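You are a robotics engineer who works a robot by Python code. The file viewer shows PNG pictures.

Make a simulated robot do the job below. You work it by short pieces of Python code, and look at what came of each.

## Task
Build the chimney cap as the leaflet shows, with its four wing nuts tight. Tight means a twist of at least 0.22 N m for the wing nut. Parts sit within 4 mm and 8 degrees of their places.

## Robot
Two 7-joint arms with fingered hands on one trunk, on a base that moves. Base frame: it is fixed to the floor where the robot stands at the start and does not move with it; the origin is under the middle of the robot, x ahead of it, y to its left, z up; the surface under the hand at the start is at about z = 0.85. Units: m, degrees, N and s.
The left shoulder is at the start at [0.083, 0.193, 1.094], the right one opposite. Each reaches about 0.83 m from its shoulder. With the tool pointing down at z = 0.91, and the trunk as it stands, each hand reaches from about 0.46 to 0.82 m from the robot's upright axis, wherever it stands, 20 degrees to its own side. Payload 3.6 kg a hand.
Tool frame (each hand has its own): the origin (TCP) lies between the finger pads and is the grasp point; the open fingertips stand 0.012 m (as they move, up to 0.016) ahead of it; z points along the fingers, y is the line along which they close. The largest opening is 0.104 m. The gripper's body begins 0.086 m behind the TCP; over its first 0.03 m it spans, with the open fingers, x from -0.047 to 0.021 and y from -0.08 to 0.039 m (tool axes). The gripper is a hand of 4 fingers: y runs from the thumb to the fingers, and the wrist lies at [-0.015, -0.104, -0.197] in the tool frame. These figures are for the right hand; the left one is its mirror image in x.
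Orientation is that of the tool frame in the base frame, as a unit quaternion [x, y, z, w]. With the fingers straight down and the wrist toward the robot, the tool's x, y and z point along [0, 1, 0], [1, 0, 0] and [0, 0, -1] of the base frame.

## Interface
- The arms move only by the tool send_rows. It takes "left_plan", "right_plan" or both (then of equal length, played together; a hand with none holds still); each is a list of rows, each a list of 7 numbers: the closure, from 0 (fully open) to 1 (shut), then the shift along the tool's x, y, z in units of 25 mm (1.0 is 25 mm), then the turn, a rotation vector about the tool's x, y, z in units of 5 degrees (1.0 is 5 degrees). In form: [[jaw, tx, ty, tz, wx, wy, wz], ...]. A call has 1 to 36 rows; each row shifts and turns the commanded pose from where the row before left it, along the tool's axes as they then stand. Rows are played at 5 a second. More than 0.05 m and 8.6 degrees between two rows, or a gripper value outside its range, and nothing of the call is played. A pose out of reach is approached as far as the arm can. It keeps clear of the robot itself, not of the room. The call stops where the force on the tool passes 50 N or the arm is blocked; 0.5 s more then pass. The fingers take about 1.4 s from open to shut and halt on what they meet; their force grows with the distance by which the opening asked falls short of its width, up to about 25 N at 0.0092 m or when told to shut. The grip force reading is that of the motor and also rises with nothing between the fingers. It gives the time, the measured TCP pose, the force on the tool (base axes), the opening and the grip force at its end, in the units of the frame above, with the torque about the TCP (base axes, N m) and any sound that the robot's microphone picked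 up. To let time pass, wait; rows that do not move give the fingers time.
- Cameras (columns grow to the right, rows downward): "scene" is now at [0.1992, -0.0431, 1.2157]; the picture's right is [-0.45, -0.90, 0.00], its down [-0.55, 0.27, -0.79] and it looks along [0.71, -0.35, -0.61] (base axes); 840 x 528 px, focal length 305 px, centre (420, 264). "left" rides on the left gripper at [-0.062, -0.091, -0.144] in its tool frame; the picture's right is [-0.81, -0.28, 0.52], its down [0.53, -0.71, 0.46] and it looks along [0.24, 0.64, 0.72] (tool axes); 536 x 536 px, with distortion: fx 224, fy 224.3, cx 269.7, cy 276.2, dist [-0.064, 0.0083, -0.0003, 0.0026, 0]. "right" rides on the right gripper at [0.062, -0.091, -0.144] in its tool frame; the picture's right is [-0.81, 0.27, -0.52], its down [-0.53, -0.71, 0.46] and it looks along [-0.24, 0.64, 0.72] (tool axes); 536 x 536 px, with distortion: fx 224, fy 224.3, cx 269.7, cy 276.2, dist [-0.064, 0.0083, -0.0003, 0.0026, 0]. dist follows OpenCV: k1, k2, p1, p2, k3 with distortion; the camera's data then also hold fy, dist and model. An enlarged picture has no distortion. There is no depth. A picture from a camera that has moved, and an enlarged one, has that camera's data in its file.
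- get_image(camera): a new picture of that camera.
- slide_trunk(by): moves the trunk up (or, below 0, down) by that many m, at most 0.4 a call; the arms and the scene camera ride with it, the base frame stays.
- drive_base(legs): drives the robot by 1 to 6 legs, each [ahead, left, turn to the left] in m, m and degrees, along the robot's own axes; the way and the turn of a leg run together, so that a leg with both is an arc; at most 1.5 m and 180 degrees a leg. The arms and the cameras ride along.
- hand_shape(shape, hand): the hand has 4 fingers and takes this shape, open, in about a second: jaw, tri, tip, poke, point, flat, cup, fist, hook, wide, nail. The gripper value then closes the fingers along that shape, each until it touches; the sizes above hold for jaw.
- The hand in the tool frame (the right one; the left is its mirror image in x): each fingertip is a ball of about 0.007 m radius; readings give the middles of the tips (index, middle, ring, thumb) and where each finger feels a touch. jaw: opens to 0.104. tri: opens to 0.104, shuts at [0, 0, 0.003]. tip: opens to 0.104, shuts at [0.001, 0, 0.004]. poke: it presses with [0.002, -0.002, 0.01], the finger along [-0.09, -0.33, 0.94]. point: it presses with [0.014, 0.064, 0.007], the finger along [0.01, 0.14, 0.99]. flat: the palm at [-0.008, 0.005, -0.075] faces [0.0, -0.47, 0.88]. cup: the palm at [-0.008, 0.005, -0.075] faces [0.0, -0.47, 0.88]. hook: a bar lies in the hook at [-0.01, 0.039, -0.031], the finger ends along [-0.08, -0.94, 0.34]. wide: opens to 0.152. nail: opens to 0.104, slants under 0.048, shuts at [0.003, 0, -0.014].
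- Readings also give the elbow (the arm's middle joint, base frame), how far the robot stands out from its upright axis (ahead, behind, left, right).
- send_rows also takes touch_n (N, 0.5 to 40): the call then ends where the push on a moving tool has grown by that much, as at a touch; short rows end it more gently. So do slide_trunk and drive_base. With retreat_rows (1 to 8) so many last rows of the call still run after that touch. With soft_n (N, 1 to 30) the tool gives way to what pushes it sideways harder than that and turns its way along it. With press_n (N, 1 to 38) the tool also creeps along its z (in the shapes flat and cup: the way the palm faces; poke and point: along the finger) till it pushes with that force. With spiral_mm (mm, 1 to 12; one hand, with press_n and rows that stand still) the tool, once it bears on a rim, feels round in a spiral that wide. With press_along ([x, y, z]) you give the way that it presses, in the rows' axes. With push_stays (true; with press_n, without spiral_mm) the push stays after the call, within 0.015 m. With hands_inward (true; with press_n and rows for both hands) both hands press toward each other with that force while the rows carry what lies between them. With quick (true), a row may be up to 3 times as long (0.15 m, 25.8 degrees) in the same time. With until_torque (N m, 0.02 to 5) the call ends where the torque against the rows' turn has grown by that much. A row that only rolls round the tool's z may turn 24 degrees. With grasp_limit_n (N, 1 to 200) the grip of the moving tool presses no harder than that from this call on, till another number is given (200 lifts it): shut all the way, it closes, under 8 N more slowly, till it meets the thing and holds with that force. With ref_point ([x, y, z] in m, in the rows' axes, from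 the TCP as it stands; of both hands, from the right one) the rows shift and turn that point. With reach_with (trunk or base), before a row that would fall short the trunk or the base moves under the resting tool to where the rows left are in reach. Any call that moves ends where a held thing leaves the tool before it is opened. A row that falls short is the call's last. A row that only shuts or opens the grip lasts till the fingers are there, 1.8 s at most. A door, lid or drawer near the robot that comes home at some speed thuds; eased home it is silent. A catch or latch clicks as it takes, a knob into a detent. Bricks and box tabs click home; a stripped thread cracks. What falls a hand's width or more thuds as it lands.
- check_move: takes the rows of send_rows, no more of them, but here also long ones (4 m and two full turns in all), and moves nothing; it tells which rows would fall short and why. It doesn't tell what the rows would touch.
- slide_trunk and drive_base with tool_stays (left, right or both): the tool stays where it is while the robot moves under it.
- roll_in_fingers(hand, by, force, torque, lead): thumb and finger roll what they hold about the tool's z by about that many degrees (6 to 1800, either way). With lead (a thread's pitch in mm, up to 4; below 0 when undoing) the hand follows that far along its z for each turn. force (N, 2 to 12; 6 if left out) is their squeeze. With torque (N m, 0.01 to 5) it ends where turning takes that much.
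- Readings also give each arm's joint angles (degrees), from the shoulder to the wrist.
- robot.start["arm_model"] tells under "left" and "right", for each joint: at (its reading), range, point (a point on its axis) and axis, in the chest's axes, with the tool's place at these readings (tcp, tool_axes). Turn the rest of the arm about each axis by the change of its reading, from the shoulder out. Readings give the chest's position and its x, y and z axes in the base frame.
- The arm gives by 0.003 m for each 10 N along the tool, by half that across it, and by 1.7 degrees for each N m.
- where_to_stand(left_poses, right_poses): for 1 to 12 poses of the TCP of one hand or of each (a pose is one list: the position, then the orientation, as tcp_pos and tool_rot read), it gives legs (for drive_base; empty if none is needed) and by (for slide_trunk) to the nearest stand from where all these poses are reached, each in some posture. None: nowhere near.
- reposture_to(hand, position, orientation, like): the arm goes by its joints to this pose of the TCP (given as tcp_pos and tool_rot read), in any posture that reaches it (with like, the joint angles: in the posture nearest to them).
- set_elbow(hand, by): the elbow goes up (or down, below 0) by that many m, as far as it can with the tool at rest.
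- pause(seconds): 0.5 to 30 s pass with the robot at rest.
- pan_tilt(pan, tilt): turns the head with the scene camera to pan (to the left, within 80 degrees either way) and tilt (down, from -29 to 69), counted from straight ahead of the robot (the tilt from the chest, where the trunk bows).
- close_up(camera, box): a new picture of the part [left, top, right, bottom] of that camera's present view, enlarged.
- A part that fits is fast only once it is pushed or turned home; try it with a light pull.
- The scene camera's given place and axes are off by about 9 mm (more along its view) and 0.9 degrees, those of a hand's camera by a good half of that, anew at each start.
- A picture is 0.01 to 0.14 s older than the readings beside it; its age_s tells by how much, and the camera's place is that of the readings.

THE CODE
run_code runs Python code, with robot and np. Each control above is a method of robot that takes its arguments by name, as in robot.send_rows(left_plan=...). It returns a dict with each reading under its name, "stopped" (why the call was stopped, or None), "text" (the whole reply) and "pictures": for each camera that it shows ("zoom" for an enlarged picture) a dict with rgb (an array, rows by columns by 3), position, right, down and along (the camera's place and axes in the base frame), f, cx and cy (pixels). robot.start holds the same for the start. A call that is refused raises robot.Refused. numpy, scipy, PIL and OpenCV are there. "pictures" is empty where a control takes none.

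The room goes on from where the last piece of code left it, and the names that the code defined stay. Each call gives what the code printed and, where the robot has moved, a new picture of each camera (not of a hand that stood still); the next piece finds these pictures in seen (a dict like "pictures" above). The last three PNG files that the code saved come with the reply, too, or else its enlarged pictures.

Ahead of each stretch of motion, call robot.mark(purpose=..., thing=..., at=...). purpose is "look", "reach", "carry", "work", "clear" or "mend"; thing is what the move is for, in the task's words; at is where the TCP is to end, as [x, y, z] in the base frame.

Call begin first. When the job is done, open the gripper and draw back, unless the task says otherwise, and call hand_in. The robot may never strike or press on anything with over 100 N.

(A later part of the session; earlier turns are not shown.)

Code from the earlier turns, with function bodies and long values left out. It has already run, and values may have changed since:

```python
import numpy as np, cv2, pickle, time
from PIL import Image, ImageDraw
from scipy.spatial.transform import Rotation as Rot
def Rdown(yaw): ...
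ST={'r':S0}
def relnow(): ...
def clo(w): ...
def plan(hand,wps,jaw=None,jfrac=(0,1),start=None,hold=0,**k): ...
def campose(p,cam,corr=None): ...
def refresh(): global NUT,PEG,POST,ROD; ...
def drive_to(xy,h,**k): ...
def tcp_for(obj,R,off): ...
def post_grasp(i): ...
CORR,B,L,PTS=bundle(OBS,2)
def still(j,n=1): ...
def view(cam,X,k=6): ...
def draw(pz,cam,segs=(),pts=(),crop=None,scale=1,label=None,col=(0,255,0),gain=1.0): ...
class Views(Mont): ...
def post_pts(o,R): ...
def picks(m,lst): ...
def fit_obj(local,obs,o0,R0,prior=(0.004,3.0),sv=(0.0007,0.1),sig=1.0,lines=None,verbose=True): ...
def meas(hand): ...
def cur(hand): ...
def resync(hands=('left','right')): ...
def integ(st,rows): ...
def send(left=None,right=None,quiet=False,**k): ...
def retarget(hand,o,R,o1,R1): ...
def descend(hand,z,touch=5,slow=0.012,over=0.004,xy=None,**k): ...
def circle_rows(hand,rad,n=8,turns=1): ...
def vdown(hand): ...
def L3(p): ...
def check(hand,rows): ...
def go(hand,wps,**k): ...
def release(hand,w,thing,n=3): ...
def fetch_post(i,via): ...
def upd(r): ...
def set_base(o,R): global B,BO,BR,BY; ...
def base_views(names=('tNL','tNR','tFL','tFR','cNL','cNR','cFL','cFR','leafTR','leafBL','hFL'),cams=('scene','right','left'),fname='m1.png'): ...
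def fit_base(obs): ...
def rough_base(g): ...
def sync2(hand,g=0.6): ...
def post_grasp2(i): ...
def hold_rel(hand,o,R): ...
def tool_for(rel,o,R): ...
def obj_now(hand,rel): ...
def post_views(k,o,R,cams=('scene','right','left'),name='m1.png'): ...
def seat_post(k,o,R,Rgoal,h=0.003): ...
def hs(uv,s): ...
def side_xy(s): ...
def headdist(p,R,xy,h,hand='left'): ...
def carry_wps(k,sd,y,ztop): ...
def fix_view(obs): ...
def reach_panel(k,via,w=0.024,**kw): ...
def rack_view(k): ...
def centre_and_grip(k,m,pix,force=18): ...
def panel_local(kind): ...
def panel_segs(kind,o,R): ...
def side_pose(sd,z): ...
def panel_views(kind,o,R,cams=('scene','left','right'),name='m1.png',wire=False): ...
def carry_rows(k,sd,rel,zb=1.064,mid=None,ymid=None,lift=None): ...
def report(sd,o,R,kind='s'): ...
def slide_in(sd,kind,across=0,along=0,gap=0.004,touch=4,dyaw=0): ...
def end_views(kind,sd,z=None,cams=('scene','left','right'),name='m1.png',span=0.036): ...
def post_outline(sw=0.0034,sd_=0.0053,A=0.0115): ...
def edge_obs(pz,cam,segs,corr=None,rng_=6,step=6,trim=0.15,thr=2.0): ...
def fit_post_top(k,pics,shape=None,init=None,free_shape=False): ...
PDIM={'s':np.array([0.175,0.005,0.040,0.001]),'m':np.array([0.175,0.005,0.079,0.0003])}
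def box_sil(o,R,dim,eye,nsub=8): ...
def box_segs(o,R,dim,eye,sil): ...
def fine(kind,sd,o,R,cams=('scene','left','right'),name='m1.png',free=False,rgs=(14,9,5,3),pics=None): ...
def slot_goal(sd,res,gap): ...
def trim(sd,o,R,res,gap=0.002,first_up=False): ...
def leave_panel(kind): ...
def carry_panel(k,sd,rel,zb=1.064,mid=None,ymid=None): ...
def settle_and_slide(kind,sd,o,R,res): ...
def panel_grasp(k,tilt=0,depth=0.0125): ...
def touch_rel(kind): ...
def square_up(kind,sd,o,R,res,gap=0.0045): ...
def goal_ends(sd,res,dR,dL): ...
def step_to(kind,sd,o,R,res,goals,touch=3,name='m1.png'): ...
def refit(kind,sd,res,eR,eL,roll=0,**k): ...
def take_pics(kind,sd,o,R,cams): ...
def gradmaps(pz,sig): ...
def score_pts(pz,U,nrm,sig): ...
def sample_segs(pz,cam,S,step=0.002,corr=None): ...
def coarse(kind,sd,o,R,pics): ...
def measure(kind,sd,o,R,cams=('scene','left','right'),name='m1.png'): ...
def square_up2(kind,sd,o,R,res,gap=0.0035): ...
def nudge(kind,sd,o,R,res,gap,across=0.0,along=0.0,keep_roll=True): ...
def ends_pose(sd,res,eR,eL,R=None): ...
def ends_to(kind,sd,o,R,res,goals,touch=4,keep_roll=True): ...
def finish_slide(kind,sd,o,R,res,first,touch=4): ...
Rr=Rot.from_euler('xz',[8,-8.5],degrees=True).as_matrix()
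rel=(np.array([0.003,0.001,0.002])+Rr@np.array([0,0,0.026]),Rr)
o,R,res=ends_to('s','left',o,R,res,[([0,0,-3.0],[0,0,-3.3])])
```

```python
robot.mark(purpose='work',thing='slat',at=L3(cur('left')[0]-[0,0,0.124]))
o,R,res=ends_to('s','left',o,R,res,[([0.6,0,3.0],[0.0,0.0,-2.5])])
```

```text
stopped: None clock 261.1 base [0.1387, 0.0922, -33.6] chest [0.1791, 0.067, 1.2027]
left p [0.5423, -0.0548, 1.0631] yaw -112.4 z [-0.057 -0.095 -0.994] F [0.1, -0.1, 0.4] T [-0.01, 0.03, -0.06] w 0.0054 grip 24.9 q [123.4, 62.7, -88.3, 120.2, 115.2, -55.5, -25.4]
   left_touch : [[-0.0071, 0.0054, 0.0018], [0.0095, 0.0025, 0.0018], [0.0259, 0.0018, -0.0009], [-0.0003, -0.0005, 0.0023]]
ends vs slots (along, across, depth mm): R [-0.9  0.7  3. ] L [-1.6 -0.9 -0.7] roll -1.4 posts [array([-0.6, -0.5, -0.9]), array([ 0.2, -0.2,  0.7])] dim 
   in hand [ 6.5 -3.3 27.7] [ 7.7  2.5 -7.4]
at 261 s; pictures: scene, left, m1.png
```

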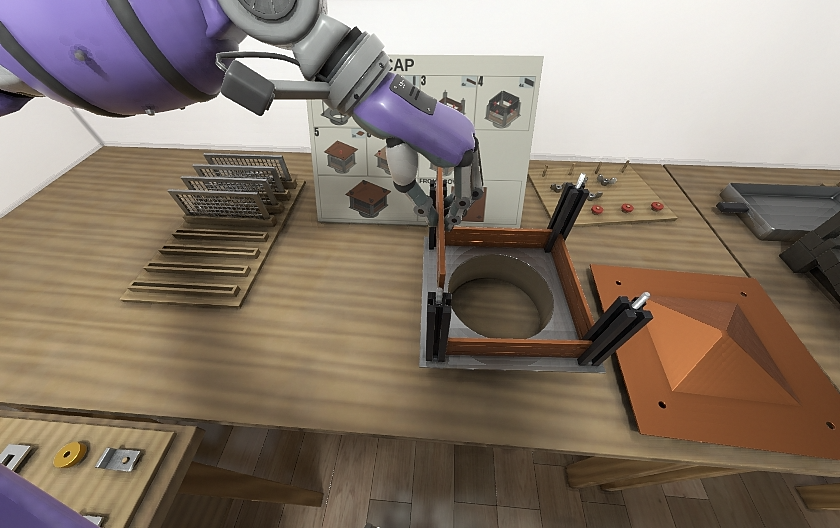

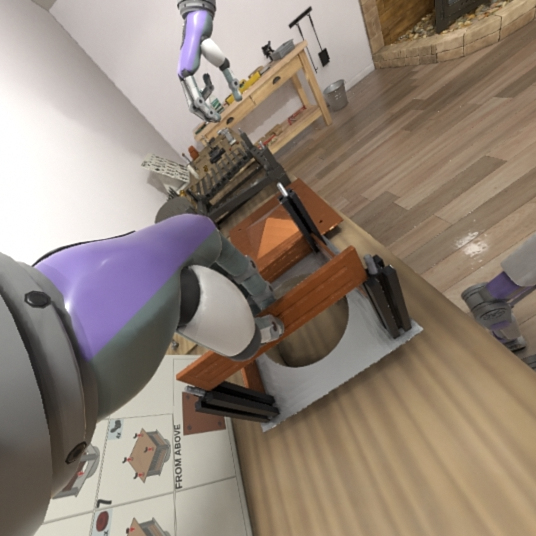

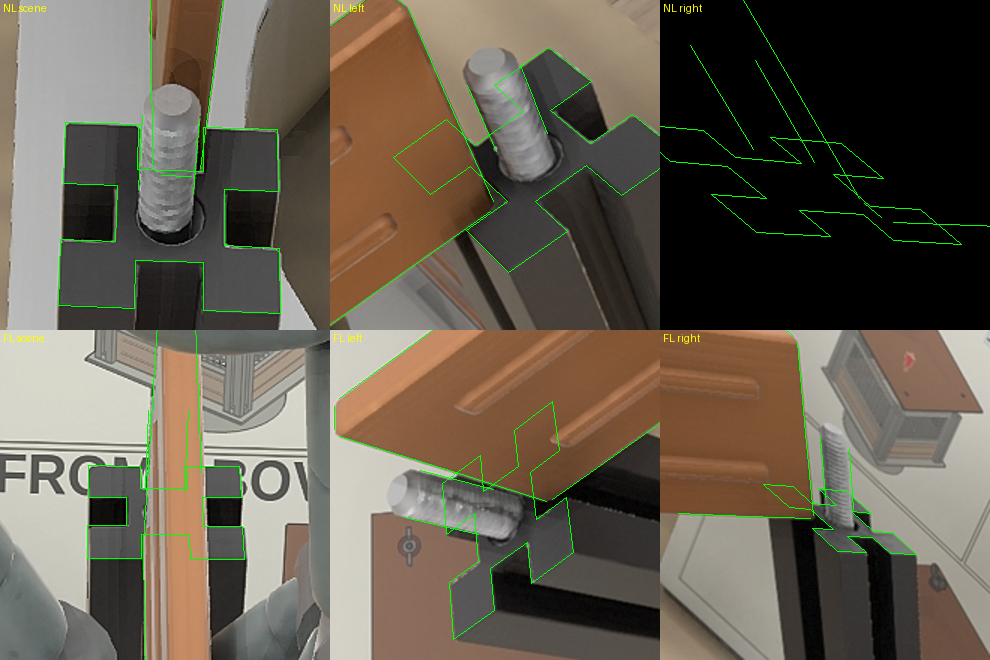

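```python
zs=finish_slide('s','left',o,R,res,[([0,-0.2,3.5],[-0.5,0.4,-1.2]),([0,-0.2,7],[-0.5,0.4,3])])
```

```text
stopped: stopped in row 35 (left hand): the force on the tool changed by as much as was asked; the commanded pose now lies on the row's line, as far along as the tool got clock 268.7 base [0.1387, 0.0922, -33.6] chest [0.1767, 0.0662, 1.2065]
left p [0.546, -0.0522, 0.9445] yaw -112.3 z [-0.08  -0.114 -0.99 ] F [-0.9, -0.5, 1.8] T [-0.01, 0.0, -0.05] w 0.0051 grip 25.5 q [106.0, 62.7, -92.8, 117.9, 106.4, -43.0, -34.8]
   left_touch : [[-0.0046, 0.0049, 0.0031], [0.0102, 0.0029, 0.0019], [0.0259, 0.0015, 0.0], [0.0012, -0.0011, 0.0023]]
   stopped in row 35 (left hand) : the force on the tool changed by as much as was asked; the commanded pose now lies on the row's line, as far along as the tool got
above seat -0.0005 elbow [0.5846, 0.3443, 1.1727]
at 269 s; pictures: scene, left
```

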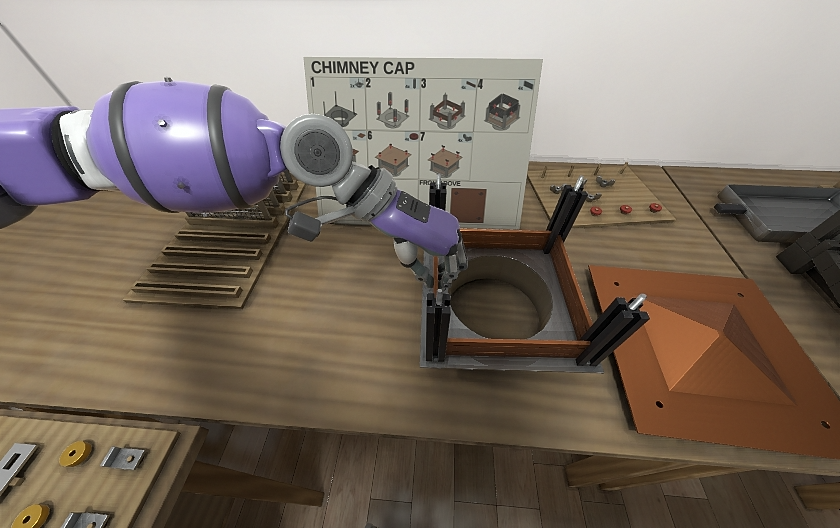

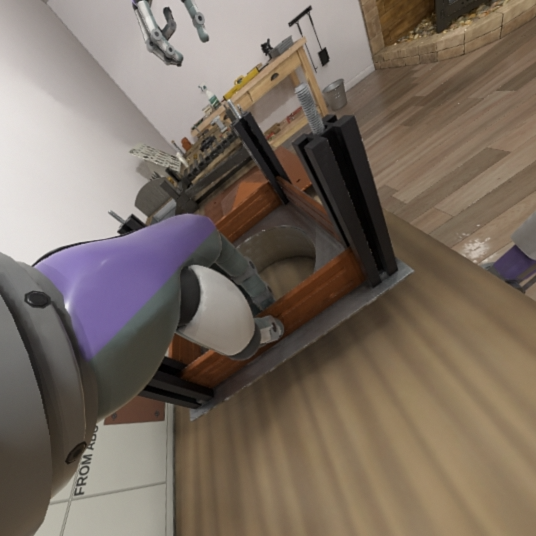

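```python
p,Rt=cur('left'); robot.mark(purpose='clear',thing='slat',at=L3(np.r_[p[:2],1.09]))
send(left=still(clo(0.022)),quiet=True); print('touch after opening',ST['r'].get('left_touch'))
via=[(np.r_[p[:2]+[0.002,0.006],1.085],Rt),((0.68,0.13,1.10),Rdown(-66))]
g,Rg=reach_panel('m1',via,w=0.019,tilt=4,depth=0.013)
m=rack_view('m1')
```

```text
touch after opening None
stopped: None clock 276.1 base [0.1387, 0.0922, -33.6] chest [0.1769, 0.0662, 1.2065]
left p [0.8556, 0.2932, 0.9297] yaw -19.4 z [ 0.065 -0.02  -0.998] F [-0.6, -0.1, 0.5] T [-0.01, -0.05, 0.0] w 0.0192 grip 0.1 q [101.3, 90.3, -90.3, 87.2, 78.2, -35.8, 18.6]
aim [0.8551 0.2933 0.93  ] [[-0.0056, 0.0167, 0.005], [0.0115, 0.0168, 0.0029], [0.0271, 0.0178, 0.0], [0.0001, -0.0173, 0.0028]]
at 276 s; pictures: scene, left, m1.png
```

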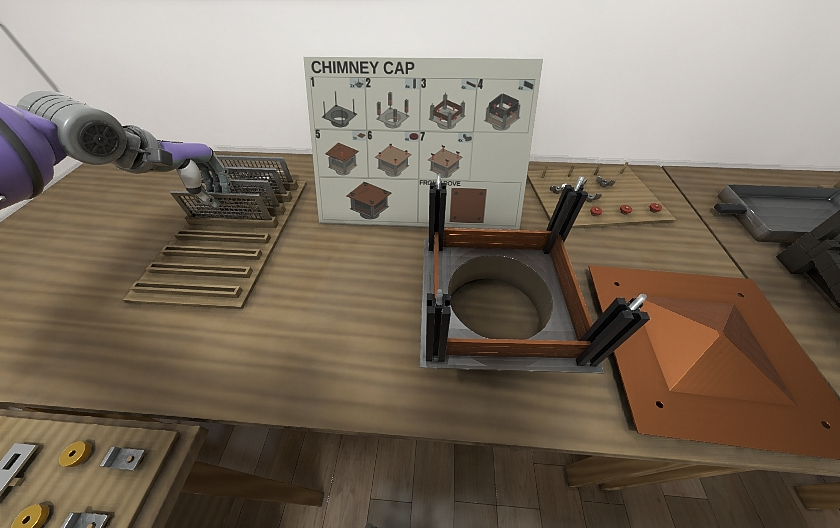

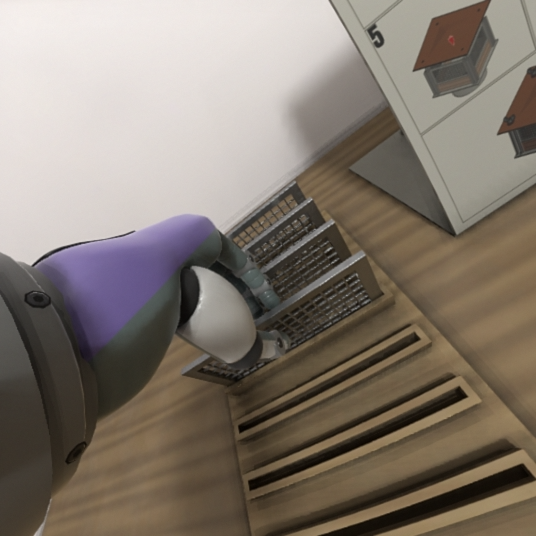

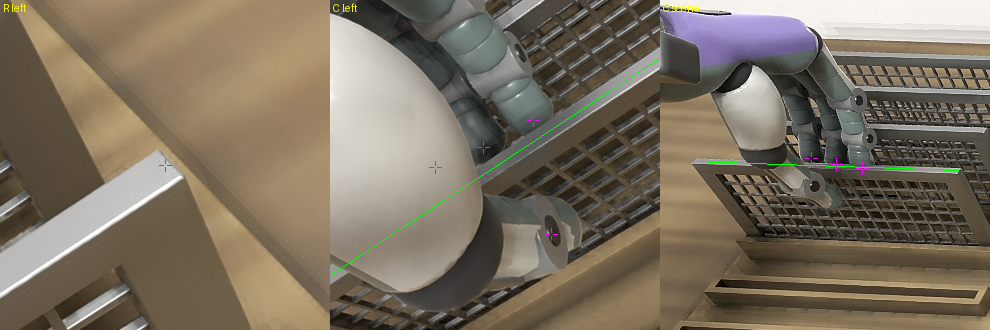

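```python
r=send(left=still(0.86)+still(0.91)+still(1.0,2)); print(r['left_fingertips'])
m=rack_view('m1')
```

```text
stopped: None clock 278.4 base [0.1387, 0.0922, -33.6] chest [0.177, 0.0662, 1.2065]
left p [0.8554, 0.2931, 0.9293] yaw -19.6 z [ 0.063 -0.019 -0.998] F [-0.1, 1.1, 0.7] T [0.01, 0.03, -0.15] w 0.0057 grip 25.3 q [101.3, 90.3, -90.4, 87.3, 78.3, -35.8, 18.4]
   left_mean force : [-0.13, 0.03, 0.1]
   left_touch : [[-0.0059, 0.0026, 0.002], [0.0114, 0.002, 0.0028], [0.028, 0.001, 0.0009], [-0.0003, -0.0027, 0.0029]]
[[-0.0061, 0.0076, 0.0015], [0.0106, 0.0075, 0.0025], [0.0279, 0.007, 0.0], [0.0001, -0.0075, 0.0014]]
at 278 s; pictures: scene, left, m1.png
```

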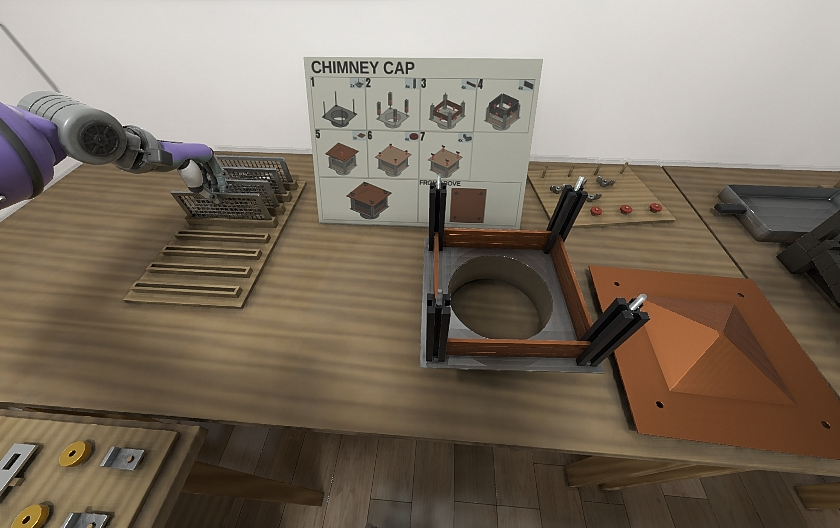

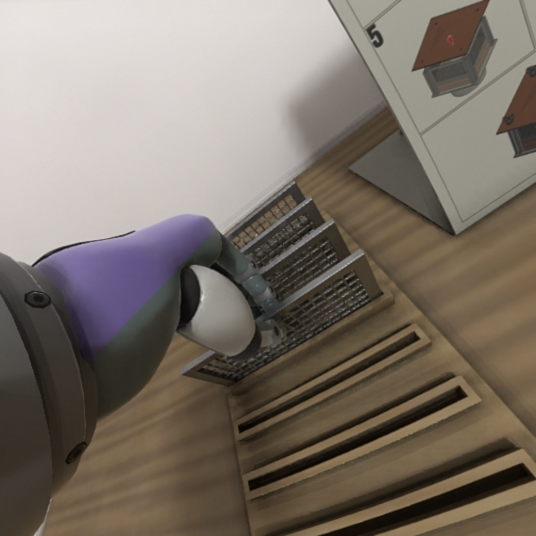

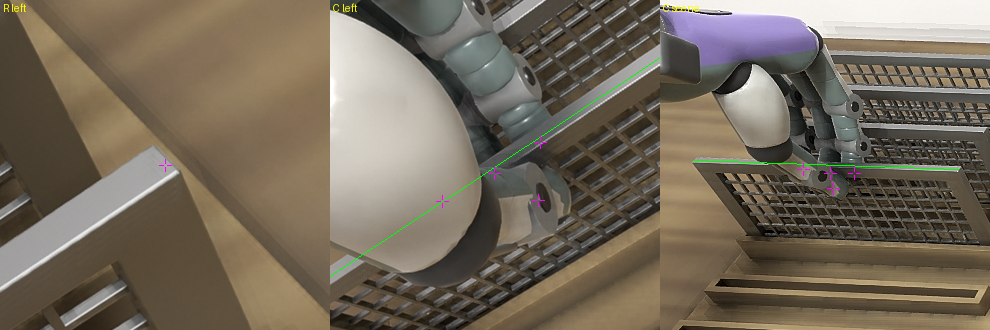

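```python
def panel_clear(rows,rel,kind,hand='left'):
    p,Rt=cur(hand); out=[]; H=PDIM[kind][2]
    obs=[PTS['t'+k]-[0,0,dz] for k in ('NL','NR','FL','FR') for dz in np.arange(0,0.14,0.01)]
    lf=[np.array([0.96,0.08,1.12])*u+np.array([0.84,-0.32,1.12])*(1-u)+np.array([-0.09*v,0.027*v,-0.267*v]) for u in np.linspace(0,1,12) for v in np.linspace(0,1,8)]
    for rw in rows:
        p,Rt=integ((p,Rt),[rw]); o_=p+Rt@rel[0]; R_=Rt@rel[1]
        def dist(P):
            L=(np.array(P)-o_)@R_; d=np.maximum(np.abs(L-[0,0,-H/2])-[0.0875,0.0025,H/2],0); return np.linalg.norm(d,axis=1).min()
        out.append((dist(obs),dist(lf)))
    return np.round(np.array(out).T*1000).astype(int)
Rr=Rot.from_euler('xz',[3,-5],degrees=True).as_matrix()
rel=(np.array([0.003,0.0,0.002])+Rr@np.array([0,0,0.0665]),Rr)
rows,t=carry_rows('m1','front',rel,1.063,(0.64,-0.02,1.16),-30)
print(len(rows),t,robot.check_move(left_plan=rows[:36])['text'][:400]); print(panel_clear(rows,rel,'m'))
```

```text
26 [ 0.431  -0.1255  1.1315] every row is in reach
left fingertips at the last pose, as now bent (base frame): [[0.437, -0.134, 1.13], [0.443, -0.118, 1.129], [0.448, -0.103, 1.131], [0.425, -0.123, 1.129]]
[[351 351 351 350 335 303 265 228 191 154 117  81  47  31  44  61  80  88  62  38  19   9   9   9   9   9]
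 [109 113 118 126 126 127 135 150 164 178 190 201 215 230 249 271 297 325 353 375 388 396 399 399 399 399]]
at 278 s; pictures: scene
```

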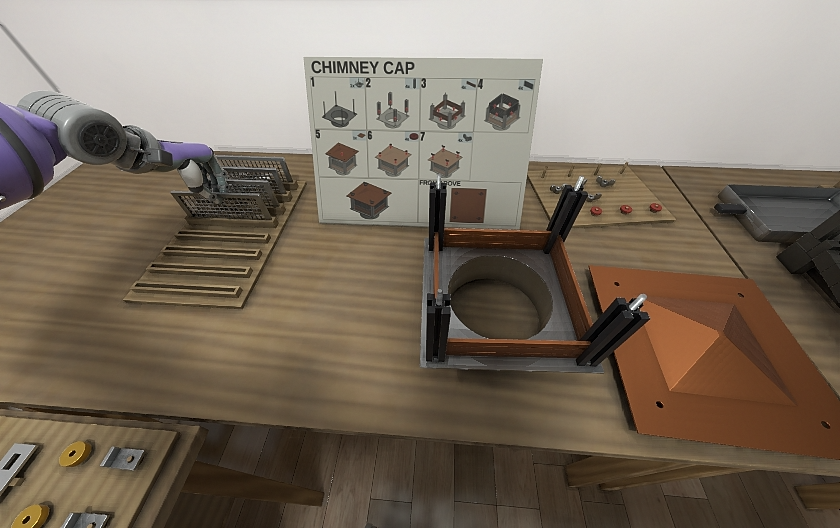

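```python
r=carry_panel('m1','front',rel,zb=1.066,mid=(0.64,-0.02,1.16),ymid=-30)
o,R=obj_now('left',rel)
o,R,res=measure('m','front',o,R)
```

```text
stopped: None clock 284.0 base [0.1387, 0.0922, -33.6] chest [0.1769, 0.0662, 1.2069]
left p [0.4306, -0.1259, 1.1341] yaw -20.6 z [ 0.046 -0.014 -0.999] F [0.3, 0.0, -0.8] T [0.01, 0.02, -0.04] w 0.0024 grip 25.0 q [146.0, 14.9, -86.7, 127.5, 87.4, -103.7, 122.7]
   left_mean force : [-0.17, 0.13, -1.28]
   left_touch : [[-0.0079, 0.0041, 0.0025], [0.0098, 0.0012, 0.0023], [0.0255, -0.0022, -0.0011], [0.0, -0.0029, 0.0021]]
[[-0.0086, 0.0082, 0.003], [0.0106, 0.0057, 0.0033], [0.0269, 0.003, -0.0009], [0.0001, -0.0075, 0.0014]] [0.5488, 0.1135, 1.3561]
ends vs slots (along, across, depth mm): R [ -0.1   7.  -29.7] L [ -0.8  -4.3 -31.5] roll 1.5 posts [array([-0.6,  0.2, -1.1]), array([-0.3,  0.5,  0.4])] dim 
   in hand [ 3.1 -2.  67.2] [ 1.3  0.8 -8.6]
at 284 s; pictures: scene, left, m1.png
```

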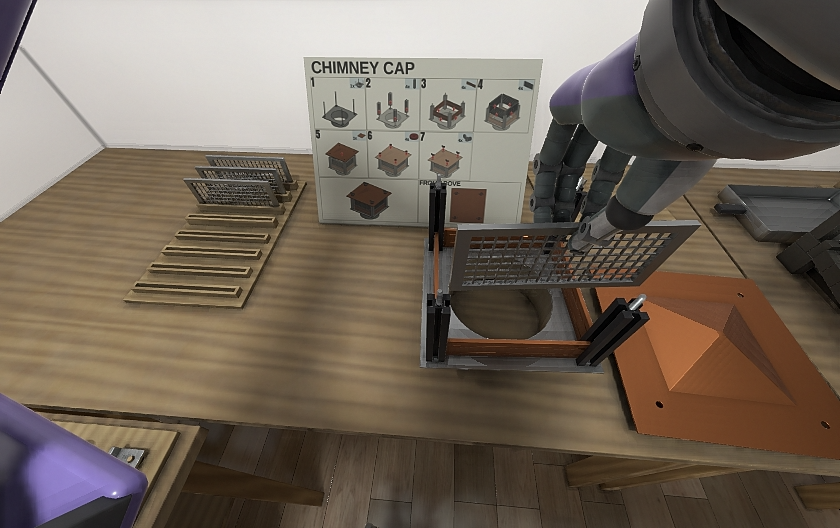

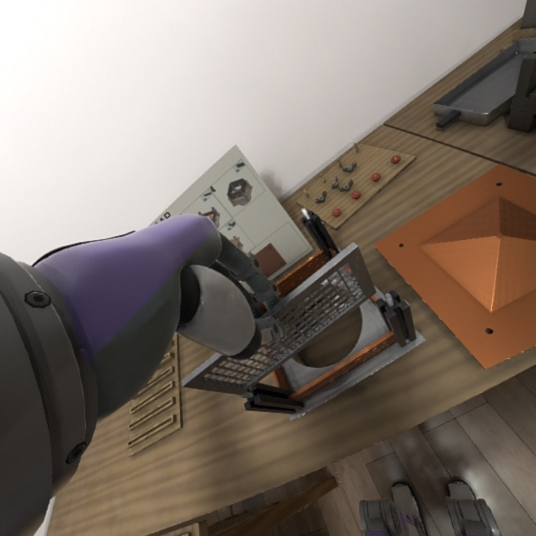

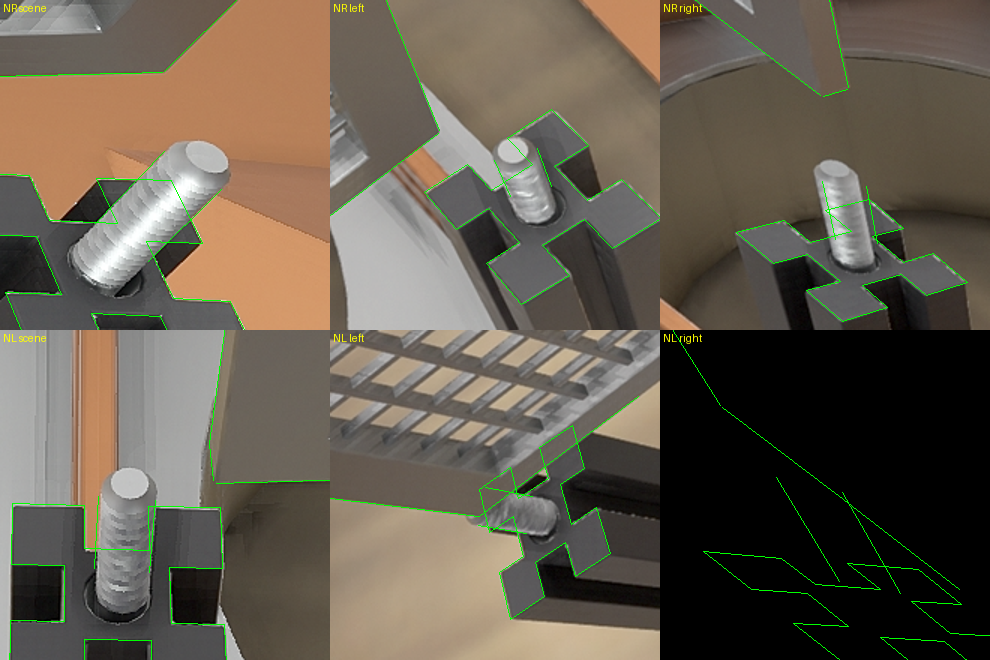

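```python
o,R,res=square_up2('m','front',o,R,res,gap=0.0045)
```

```text
stopped: None clock 286.1 base [0.1387, 0.0922, -33.6] chest [0.1769, 0.0662, 1.2066]
left p [0.4326, -0.1243, 1.1096] yaw -24.5 z [ 0.021 -0.018 -1.   ] F [-0.2, -0.5, -1.8] T [0.01, 0.0, 0.03] w 0.0015 grip 25.1 q [146.5, 17.0, -91.6, 131.0, 84.6, -96.6, 121.7]
   left_mean force : [0.36, -0.2, -0.56]
   left_touch : [[-0.0103, 0.0027, 0.0037], [0.01, 0.0001, 0.0038], [0.0256, -0.0026, -0.0029], [-0.001, -0.0048, 0.0015]]
[[-0.0103, 0.0066, 0.0018], [0.0108, 0.0046, 0.0037], [0.0264, 0.0036, -0.0016], [-0.001, -0.0095, 0.0028]]
ends vs slots (along, across, depth mm): R [-1.5 -2.6 -7.2] L [-2.5 11.8 -2.5] roll 4.8 posts [array([-0.6,  0.1, -1.3]), array([-0.4,  0.5,  0.5])] dim 
   in hand [ 0.6  1.6 68.5] [-3.5 -0.9 -4.2]
at 286 s; pictures: scene, left, m1.png
```

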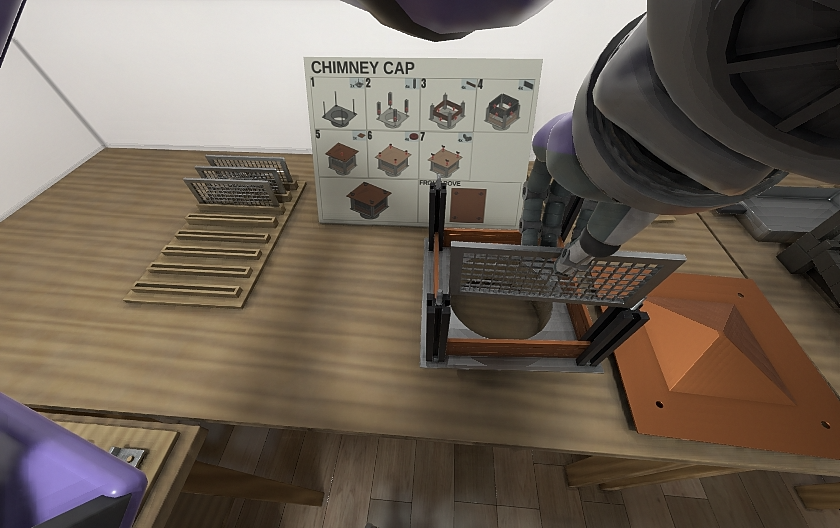

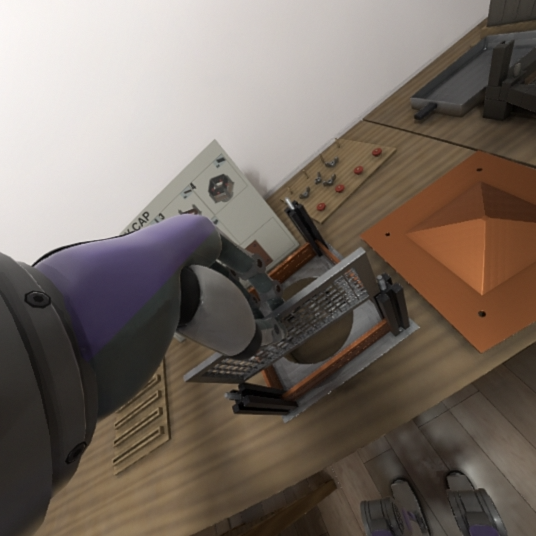

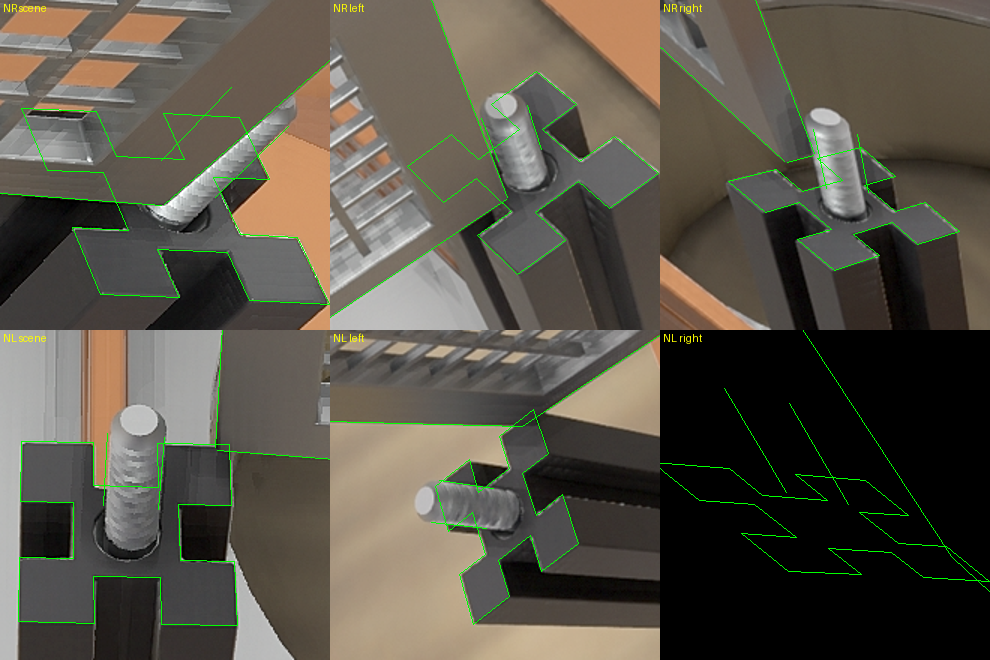

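```python
o,R,res=ends_to('m','front',o,R,res,[([0,0,-4.0],[0,0,-4.5])],keep_roll=False); print(ST['r']['left_fingertips'])
```

```text
stopped: None clock 288.4 base [0.1387, 0.0922, -33.6] chest [0.177, 0.0663, 1.2066]
left p [0.4325, -0.125, 1.1089] yaw -19.6 z [-0.056  0.038 -0.998] F [-0.2, 0.8, -1.1] T [-0.01, 0.01, -0.01] w 0.0021 grip 25.0 q [145.3, 16.4, -91.2, 125.9, 89.7, -97.8, 121.1]
   left_touch : [[-0.0081, 0.0047, 0.003], [0.0098, 0.0004, 0.0036], [0.0261, -0.0021, -0.0031], [0.0, -0.003, 0.0016]]
ends vs slots (along, across, depth mm): R [ 2.7  5.3 -1.6] L [  1.4 -11.5  -7.1] roll -4.0 posts [array([-0.5,  0. , -1.2]), array([-0.3,  0.4,  0.3])] dim 
   in hand [ 2.6 -0.1 68.5] [ 0.3  0.2 -9.5]
[[-0.0067, 0.0079, 0.0033], [0.0112, 0.0053, 0.0038], [0.0265, 0.0032, -0.0032], [-0.0016, -0.0089, 0.0022]]
at 288 s; pictures: scene, left, m1.png
```

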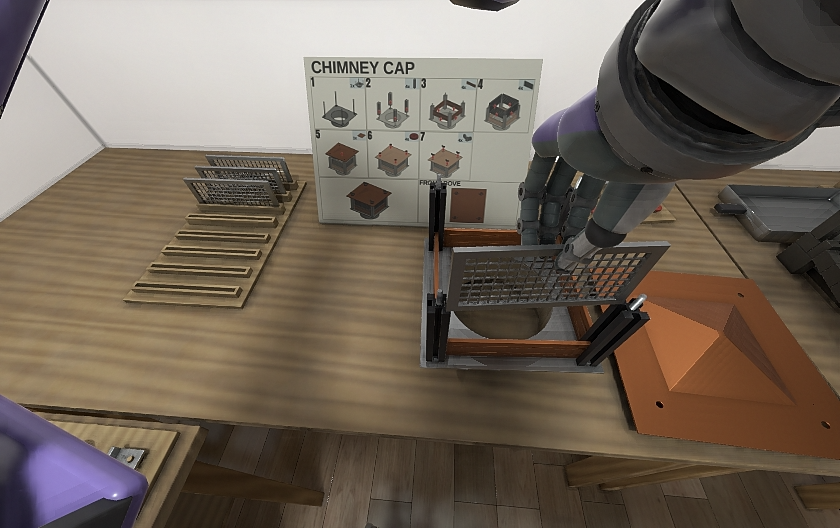

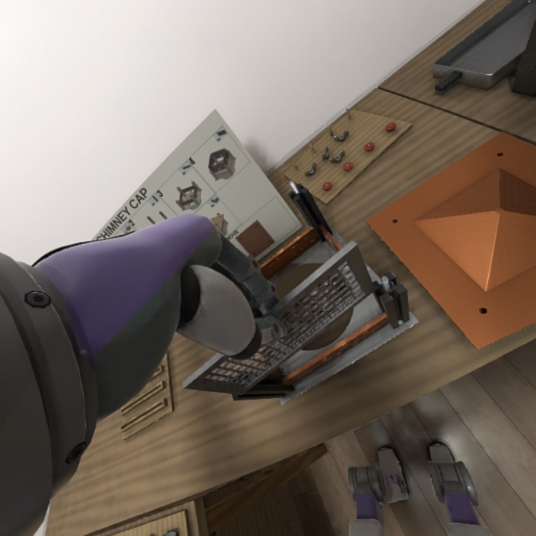

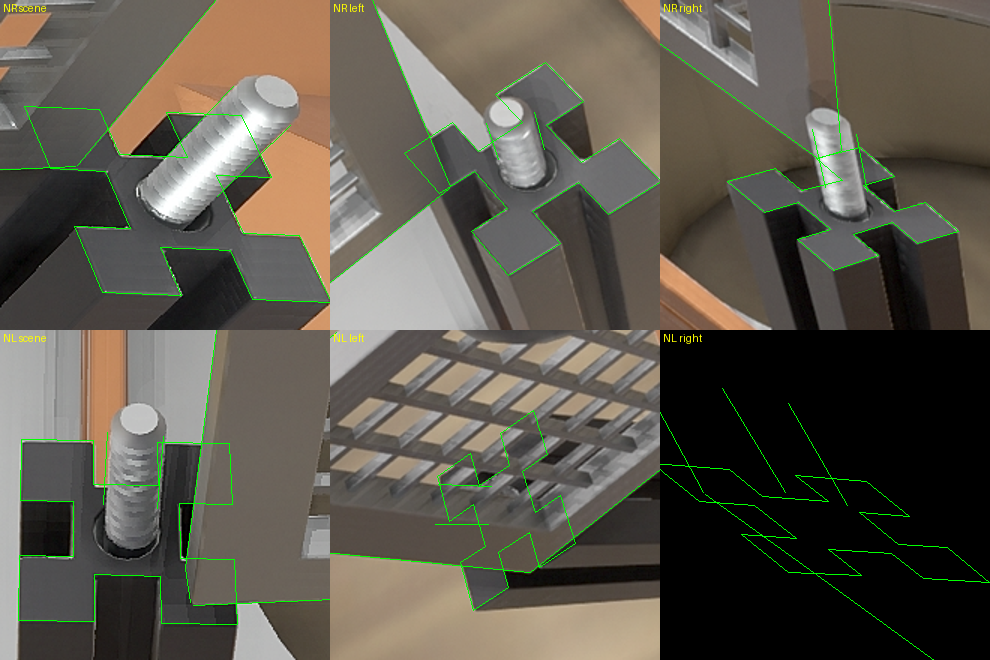

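```python
def part_to(kind,sd,o,R,res,eR,eL,frac,touch=4,keep_roll=False):
    og,Rg=ends_pose(sd,res,eR,eL,R if keep_roll else None)
    Rm=R@Rot.from_rotvec(frac*Rot.from_matrix(R.T@Rg).as_rotvec()).as_matrix(); om=o+frac*(og-o); om[2]=og[2]
    T=retarget('left',o,R,om,Rm)
    send(left=plan('left',[T],v=0.002,w=0.8,acc=0.005,hold=2),touch_n=touch); print(ST['r']['left_fingertips'])
    return measure(kind,sd,om,Rm)
o,R,res=part_to('m','front',o,R,res,[0,0,-5.5],[0,0,-5.5],0.55)
```

```text
stopped: None clock 290.2 base [0.1387, 0.0922, -33.6] chest [0.177, 0.0662, 1.2066]
left p [0.4336, -0.1261, 1.1088] yaw -22.4 z [-0.022  0.012 -1.   ] F [0.0, 0.2, -1.5] T [0.0, 0.04, 0.01] w 0.0021 grip 24.5 q [145.6, 16.7, -91.1, 128.2, 87.2, -97.2, 120.8]
   left_mean force : [0.27, 0.57, -1.07]
   left_touch : [[-0.0078, 0.0032, 0.0038], [0.0109, 0.0004, 0.004], [0.0255, -0.0024, -0.0033], [0.0001, -0.0026, 0.0016]]
[[-0.0077, 0.007, 0.0031], [0.0112, 0.0053, 0.0038], [0.0265, 0.0032, -0.0032], [-0.0016, -0.0089, 0.0022]]
ends vs slots (along, across, depth mm): R [ 0.4  2.8 -3.3] L [-0.1 -4.9 -5.6] roll -1.8 posts [array([-0.5,  0. , -1.1]), array([-0.3,  0.3,  0.4])] dim 
   in hand [ 2.4 -2.4 68.1] [ 0.4  0.4 -9.3]
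at 290 s; pictures: scene, m1.png
```

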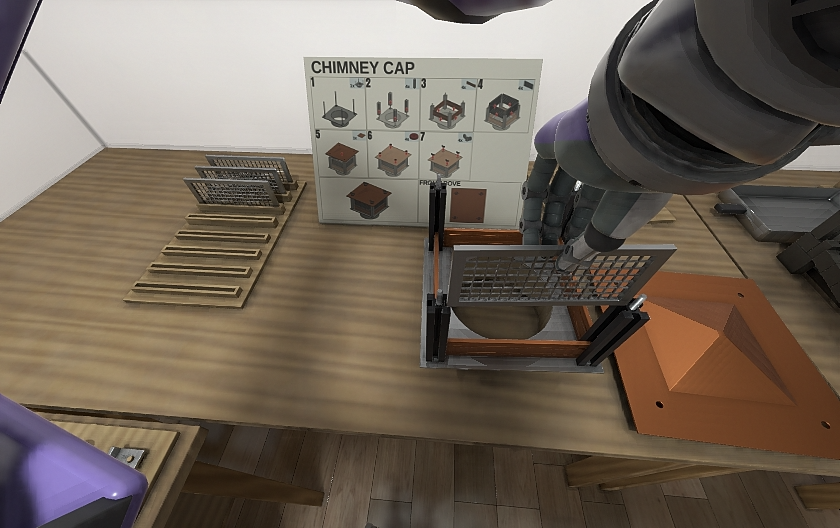

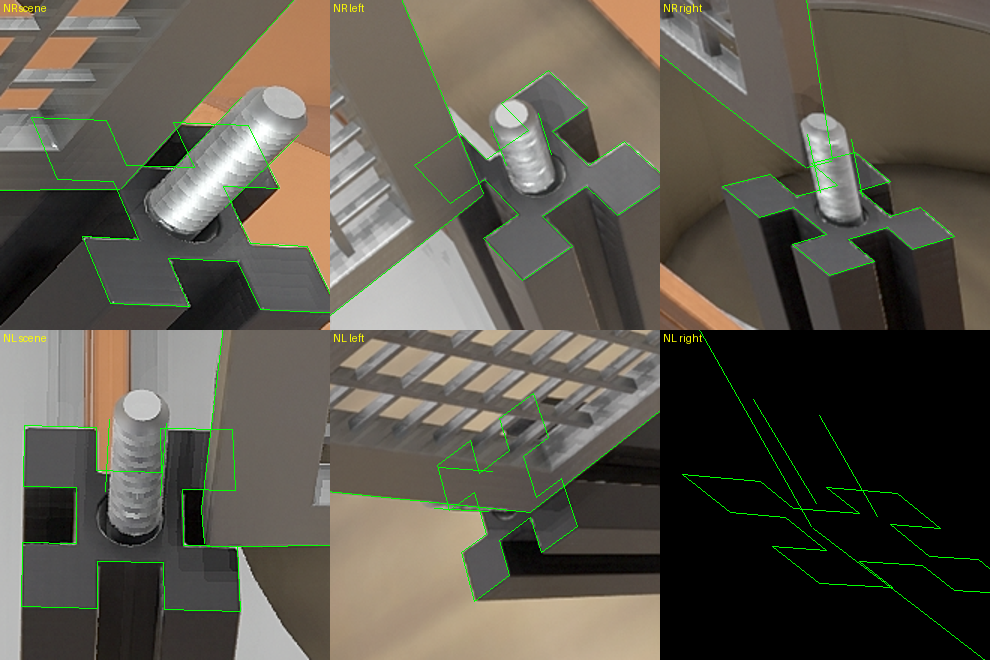

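```python
o,R,res=part_to('m','front',o,R,res,[0.2,0,-3.0],[0.2,0,-4.5],1.0)
```

```text
stopped: None clock 291.8 base [0.1387, 0.0922, -33.6] chest [0.1769, 0.0662, 1.2066]
left p [0.4323, -0.1255, 1.1078] yaw -25.2 z [ 0.005 -0.004 -1.   ] F [-0.9, 0.1, -1.4] T [0.0, -0.02, 0.0] w 0.0028 grip 25.0 q [145.6, 17.2, -91.2, 130.1, 84.9, -96.5, 119.9]
   left_mean force : [0.31, -0.16, -1.37]
   left_touch : [[-0.0036, 0.004, 0.0015], [0.0091, 0.0012, 0.0043], [0.0262, -0.0033, -0.0032], [0.0007, -0.0029, 0.0024]]
[[-0.0037, 0.0084, 0.0019], [0.0112, 0.0053, 0.0038], [0.0271, 0.0025, -0.0029], [-0.0003, -0.0081, 0.0025]]
ends vs slots (along, across, depth mm): R [ 1.7  6.6 -3.6] L [ 1.1 -2.2 -4.4] roll 0.6 posts [array([-0.4, -0.2, -1.1]), array([-0.2,  0.1,  0.3])] dim 
   in hand [ 4.1  0.1 67.5] [ -0.2   0.5 -12.3]
at 292 s; pictures: scene, m1.png
```

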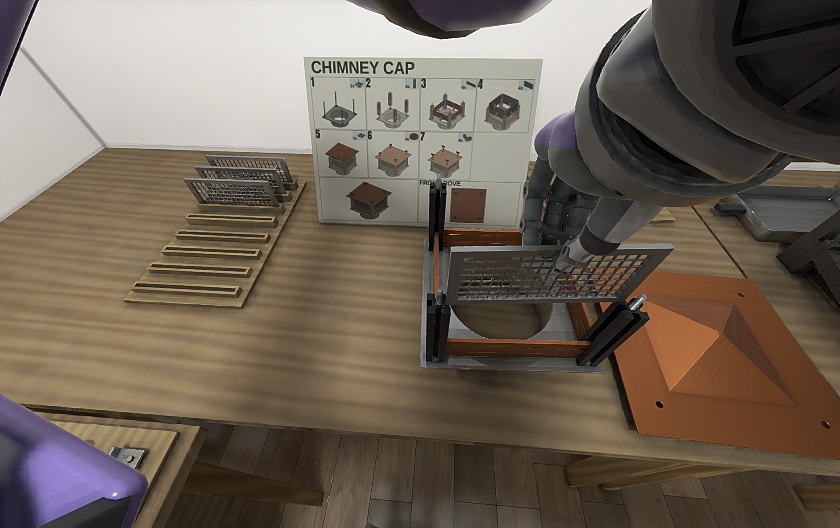

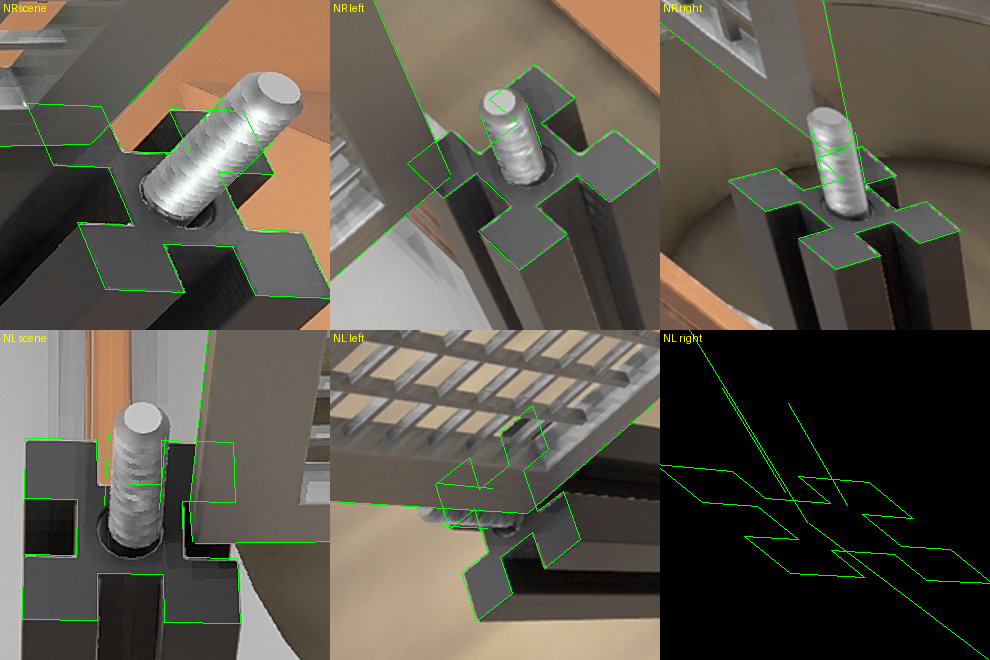

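```python
ims=[]
for i in range(8):
    r=upd(robot.pause(seconds=0.5)); print(r['clock'],r['left_fingertips'],r['left_finger_force'],r.get('left_touch'))
    pz=robot.close_up(camera='left',box=[170,230,390,450])['pictures']['zoom']; ims.append(np.array(Image.fromarray(pz['rgb']).resize((300,300))))
Image.fromarray(np.vstack([np.hstack(ims[:4]),np.hstack(ims[4:])])).save('m1.png')
```

```text
292.3 [[-0.0037, 0.0084, 0.0019], [0.0112, 0.0053, 0.0038], [0.0271, 0.0025, -0.0029], [-0.0003, -0.0081, 0.0025]] 25.0 [[-0.0039, 0.0034, 0.0023], [0.0096, 0.0007, 0.0042], [0.0261, -0.0031, -0.0034], [0.001, -0.0029, 0.0017]]
292.8 [[-0.0065, 0.0086, 0.0021], [0.0112, 0.0053, 0.0038], [0.0264, 0.0036, -0.003], [-0.0003, -0.0081, 0.0025]] 25.3 [[-0.0071, 0.0037, 0.0024], [0.01, 0.0009, 0.004], [0.0263, -0.0024, -0.0028], [0.0007, -0.003, 0.0016]]
293.3 [[-0.0017, 0.0066, 0.0019], [0.0112, 0.0053, 0.0038], [0.0268, 0.0023, -0.0034], [0.001, -0.0079, 0.0019]] 25.0 [[-0.0018, 0.0028, 0.0023], [0.0104, 0.0014, 0.0035], [0.0264, -0.0023, -0.0033], [0.0029, -0.0042, 0.0024]]
293.9 [[-0.0101, 0.0043, 0.0013], [0.0112, 0.0053, 0.0038], [0.0276, 0.0045, -0.0018], [0.0022, -0.0105, 0.0029]] 24.7 [[-0.0099, 0.0014, 0.0016], [0.0108, -0.0005, 0.0037], [0.0273, -0.0005, -0.0026], [0.0021, -0.0052, 0.0016]]
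294.4 [[-0.0053, 0.0067, 0.0018], [0.0112, 0.0053, 0.0038], [0.0265, 0.0027, -0.002], [0.0024, -0.0078, 0.0026]] 24.9 [[-0.0043, 0.0027, 0.0023], [0.0096, 0.0008, 0.0044], [0.0263, -0.002, -0.002], [0.0035, -0.0043, 0.0027]]
294.9 [[-0.0015, 0.0069, 0.0017], [0.0111, 0.0048, 0.0036], [0.0273, 0.0021, -0.0036], [0.0007, -0.0083, 0.0018]] 24.5 [[-0.0036, 0.0024, 0.0029], [0.0102, 0.0017, 0.0038], [0.0258, -0.0027, -0.0036], [0.0018, -0.0039, 0.0023]]
295.4 [[-0.0033, 0.0074, 0.0024], [0.0111, 0.0048, 0.0036], [0.0273, 0.0021, -0.0036], [0.0007, -0.0083, 0.0018]] 25.1 [[-0.0026, 0.0024, 0.0014], [0.0096, 0.001, 0.0033], [0.0262, -0.0024, -0.0026], [0.0021, -0.0044, 0.0022]]
295.9 [[-0.0033, 0.0074, 0.0024], [0.0111, 0.0048, 0.0036], [0.0273, 0.0021, -0.0036], [0.0007, -0.0083, 0.0018]] 24.5 [[-0.0027, 0.0034, 0.0018], [0.0103, 0.001, 0.0037], [0.0259, -0.0026, -0.0025], [0.0023, -0.0041, 0.0023]]
at 296 s; pictures: scene, m1.png
```

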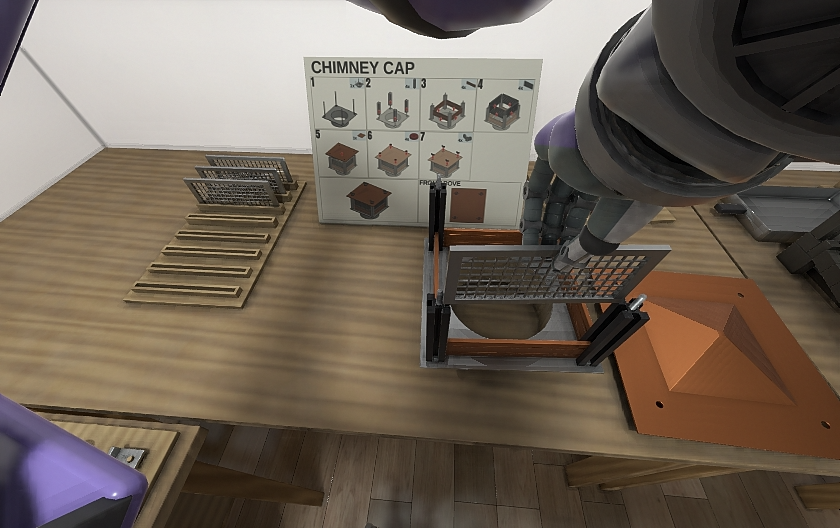

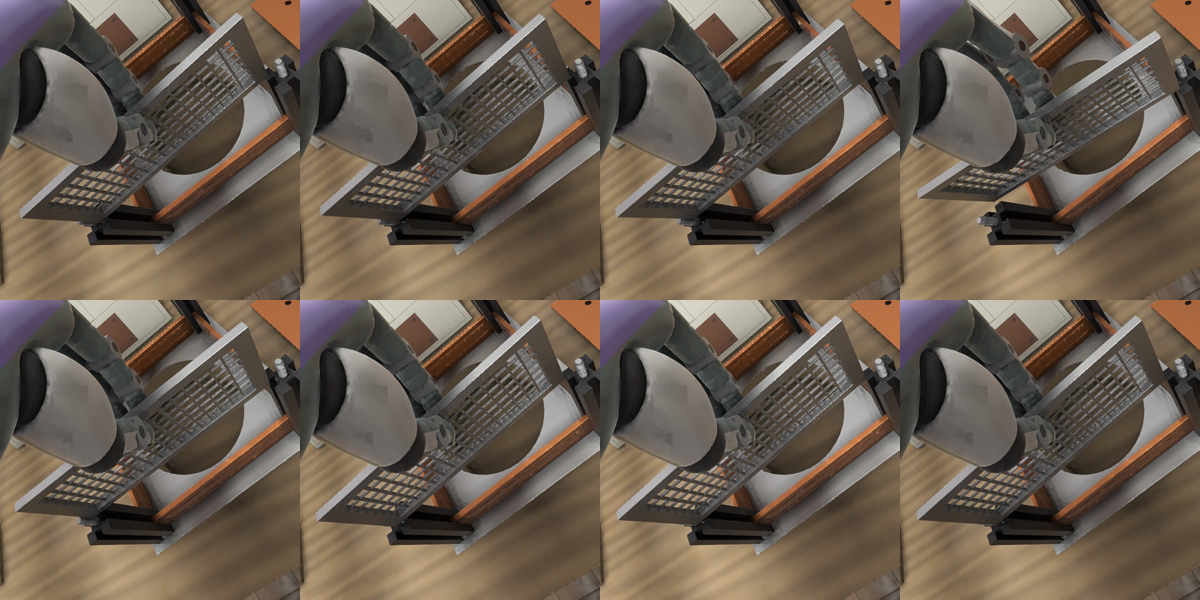

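```python
r=send(left=still(1.0,2),grasp_limit_n=14); print(r['left_fingertips'])
ims=[]
for i in range(4):
    if i: r=upd(robot.pause(seconds=0.5))
    print(r['clock'],r['left_fingertips'],r['left_finger_force'],r.get('left_touch'))
    pz=robot.close_up(camera='left',box=[170,230,390,450])['pictures']['zoom']; ims.append(np.array(Image.fromarray(pz['rgb']).resize((300,300))))
Image.fromarray(np.hstack(ims)).save('m2.png')
o,R,res=measure('m','front',o,R)
```

```text
stopped: None clock 296.7 base [0.1387, 0.0922, -33.6] chest [0.1769, 0.0662, 1.2066]
left p [0.4323, -0.1255, 1.1078] yaw -25.2 z [ 0.005 -0.004 -1.   ] F [-0.7, -0.1, -0.4] T [0.0, 0.02, -0.01] w 0.0031 grip 15.2 q [145.6, 17.2, -91.2, 130.1, 84.9, -96.5, 119.9]
   left_mean force : [-0.09, -0.14, -1.03]
   left_touch : [[-0.0058, 0.0035, 0.0032], [0.0107, -0.0002, 0.0044], [0.0266, -0.0015, -0.0025], [0.0013, -0.0044, 0.0021]]
[[-0.0048, 0.0068, 0.0032], [0.0122, 0.0059, 0.0042], [0.0268, 0.0028, -0.002], [-0.0004, -0.0091, 0.0031]]
296.7 [[-0.0048, 0.0068, 0.0032], [0.0122, 0.0059, 0.0042], [0.0268, 0.0028, -0.002], [-0.0004, -0.0091, 0.0031]] 15.2 [[-0.0058, 0.0035, 0.0032], [0.0107, -0.0002, 0.0044], [0.0266, -0.0015, -0.0025], [0.0013, -0.0044, 0.0021]]
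297.2 [[-0.0069, 0.0067, 0.0025], [0.0113, 0.0057, 0.0043], [0.0268, 0.0028, -0.002], [-0.0004, -0.0091, 0.0031]] 14.2 [[-0.0067, 0.0031, 0.0035], [0.0102, -0.0008, 0.0039], [0.0272, -0.0023, -0.0012], [0.0001, -0.0035, 0.0033]]
297.7 [[-0.0069, 0.0067, 0.0025], [0.0113, 0.0057, 0.0043], [0.0268, 0.0028, -0.002], [-0.0004, -0.0091, 0.0031]] 14.1 [[-0.0065, 0.003, 0.0029], [0.0105, -0.0003, 0.0037], [0.0271, -0.0015, -0.0024], [0.0, -0.0045, 0.0027]]
298.2 [[-0.0069, 0.0067, 0.0025], [0.0113, 0.0057, 0.0043], [0.0268, 0.0028, -0.002], [-0.0004, -0.0091, 0.0031]] 13.7 [[-0.0074, 0.0033, 0.0033], [0.0095, 0.0005, 0.0037], [0.028, -0.0014, -0.0025], [-0.0003, -0.0045, 0.0034]]
ends vs slots (along, across, depth mm): R [-0.5  0.7 -5.1] L [-1.1  5.1 -2.2] roll 1.8 posts [array([-0.5, -0.1, -1.2]), array([-0.2,  0.4,  0.5])] dim 
   in hand [ 2.2  1.  67.9] [-1.6 -0.7 -8. ]
at 298 s; pictures: scene, m2.png, m1.png
```

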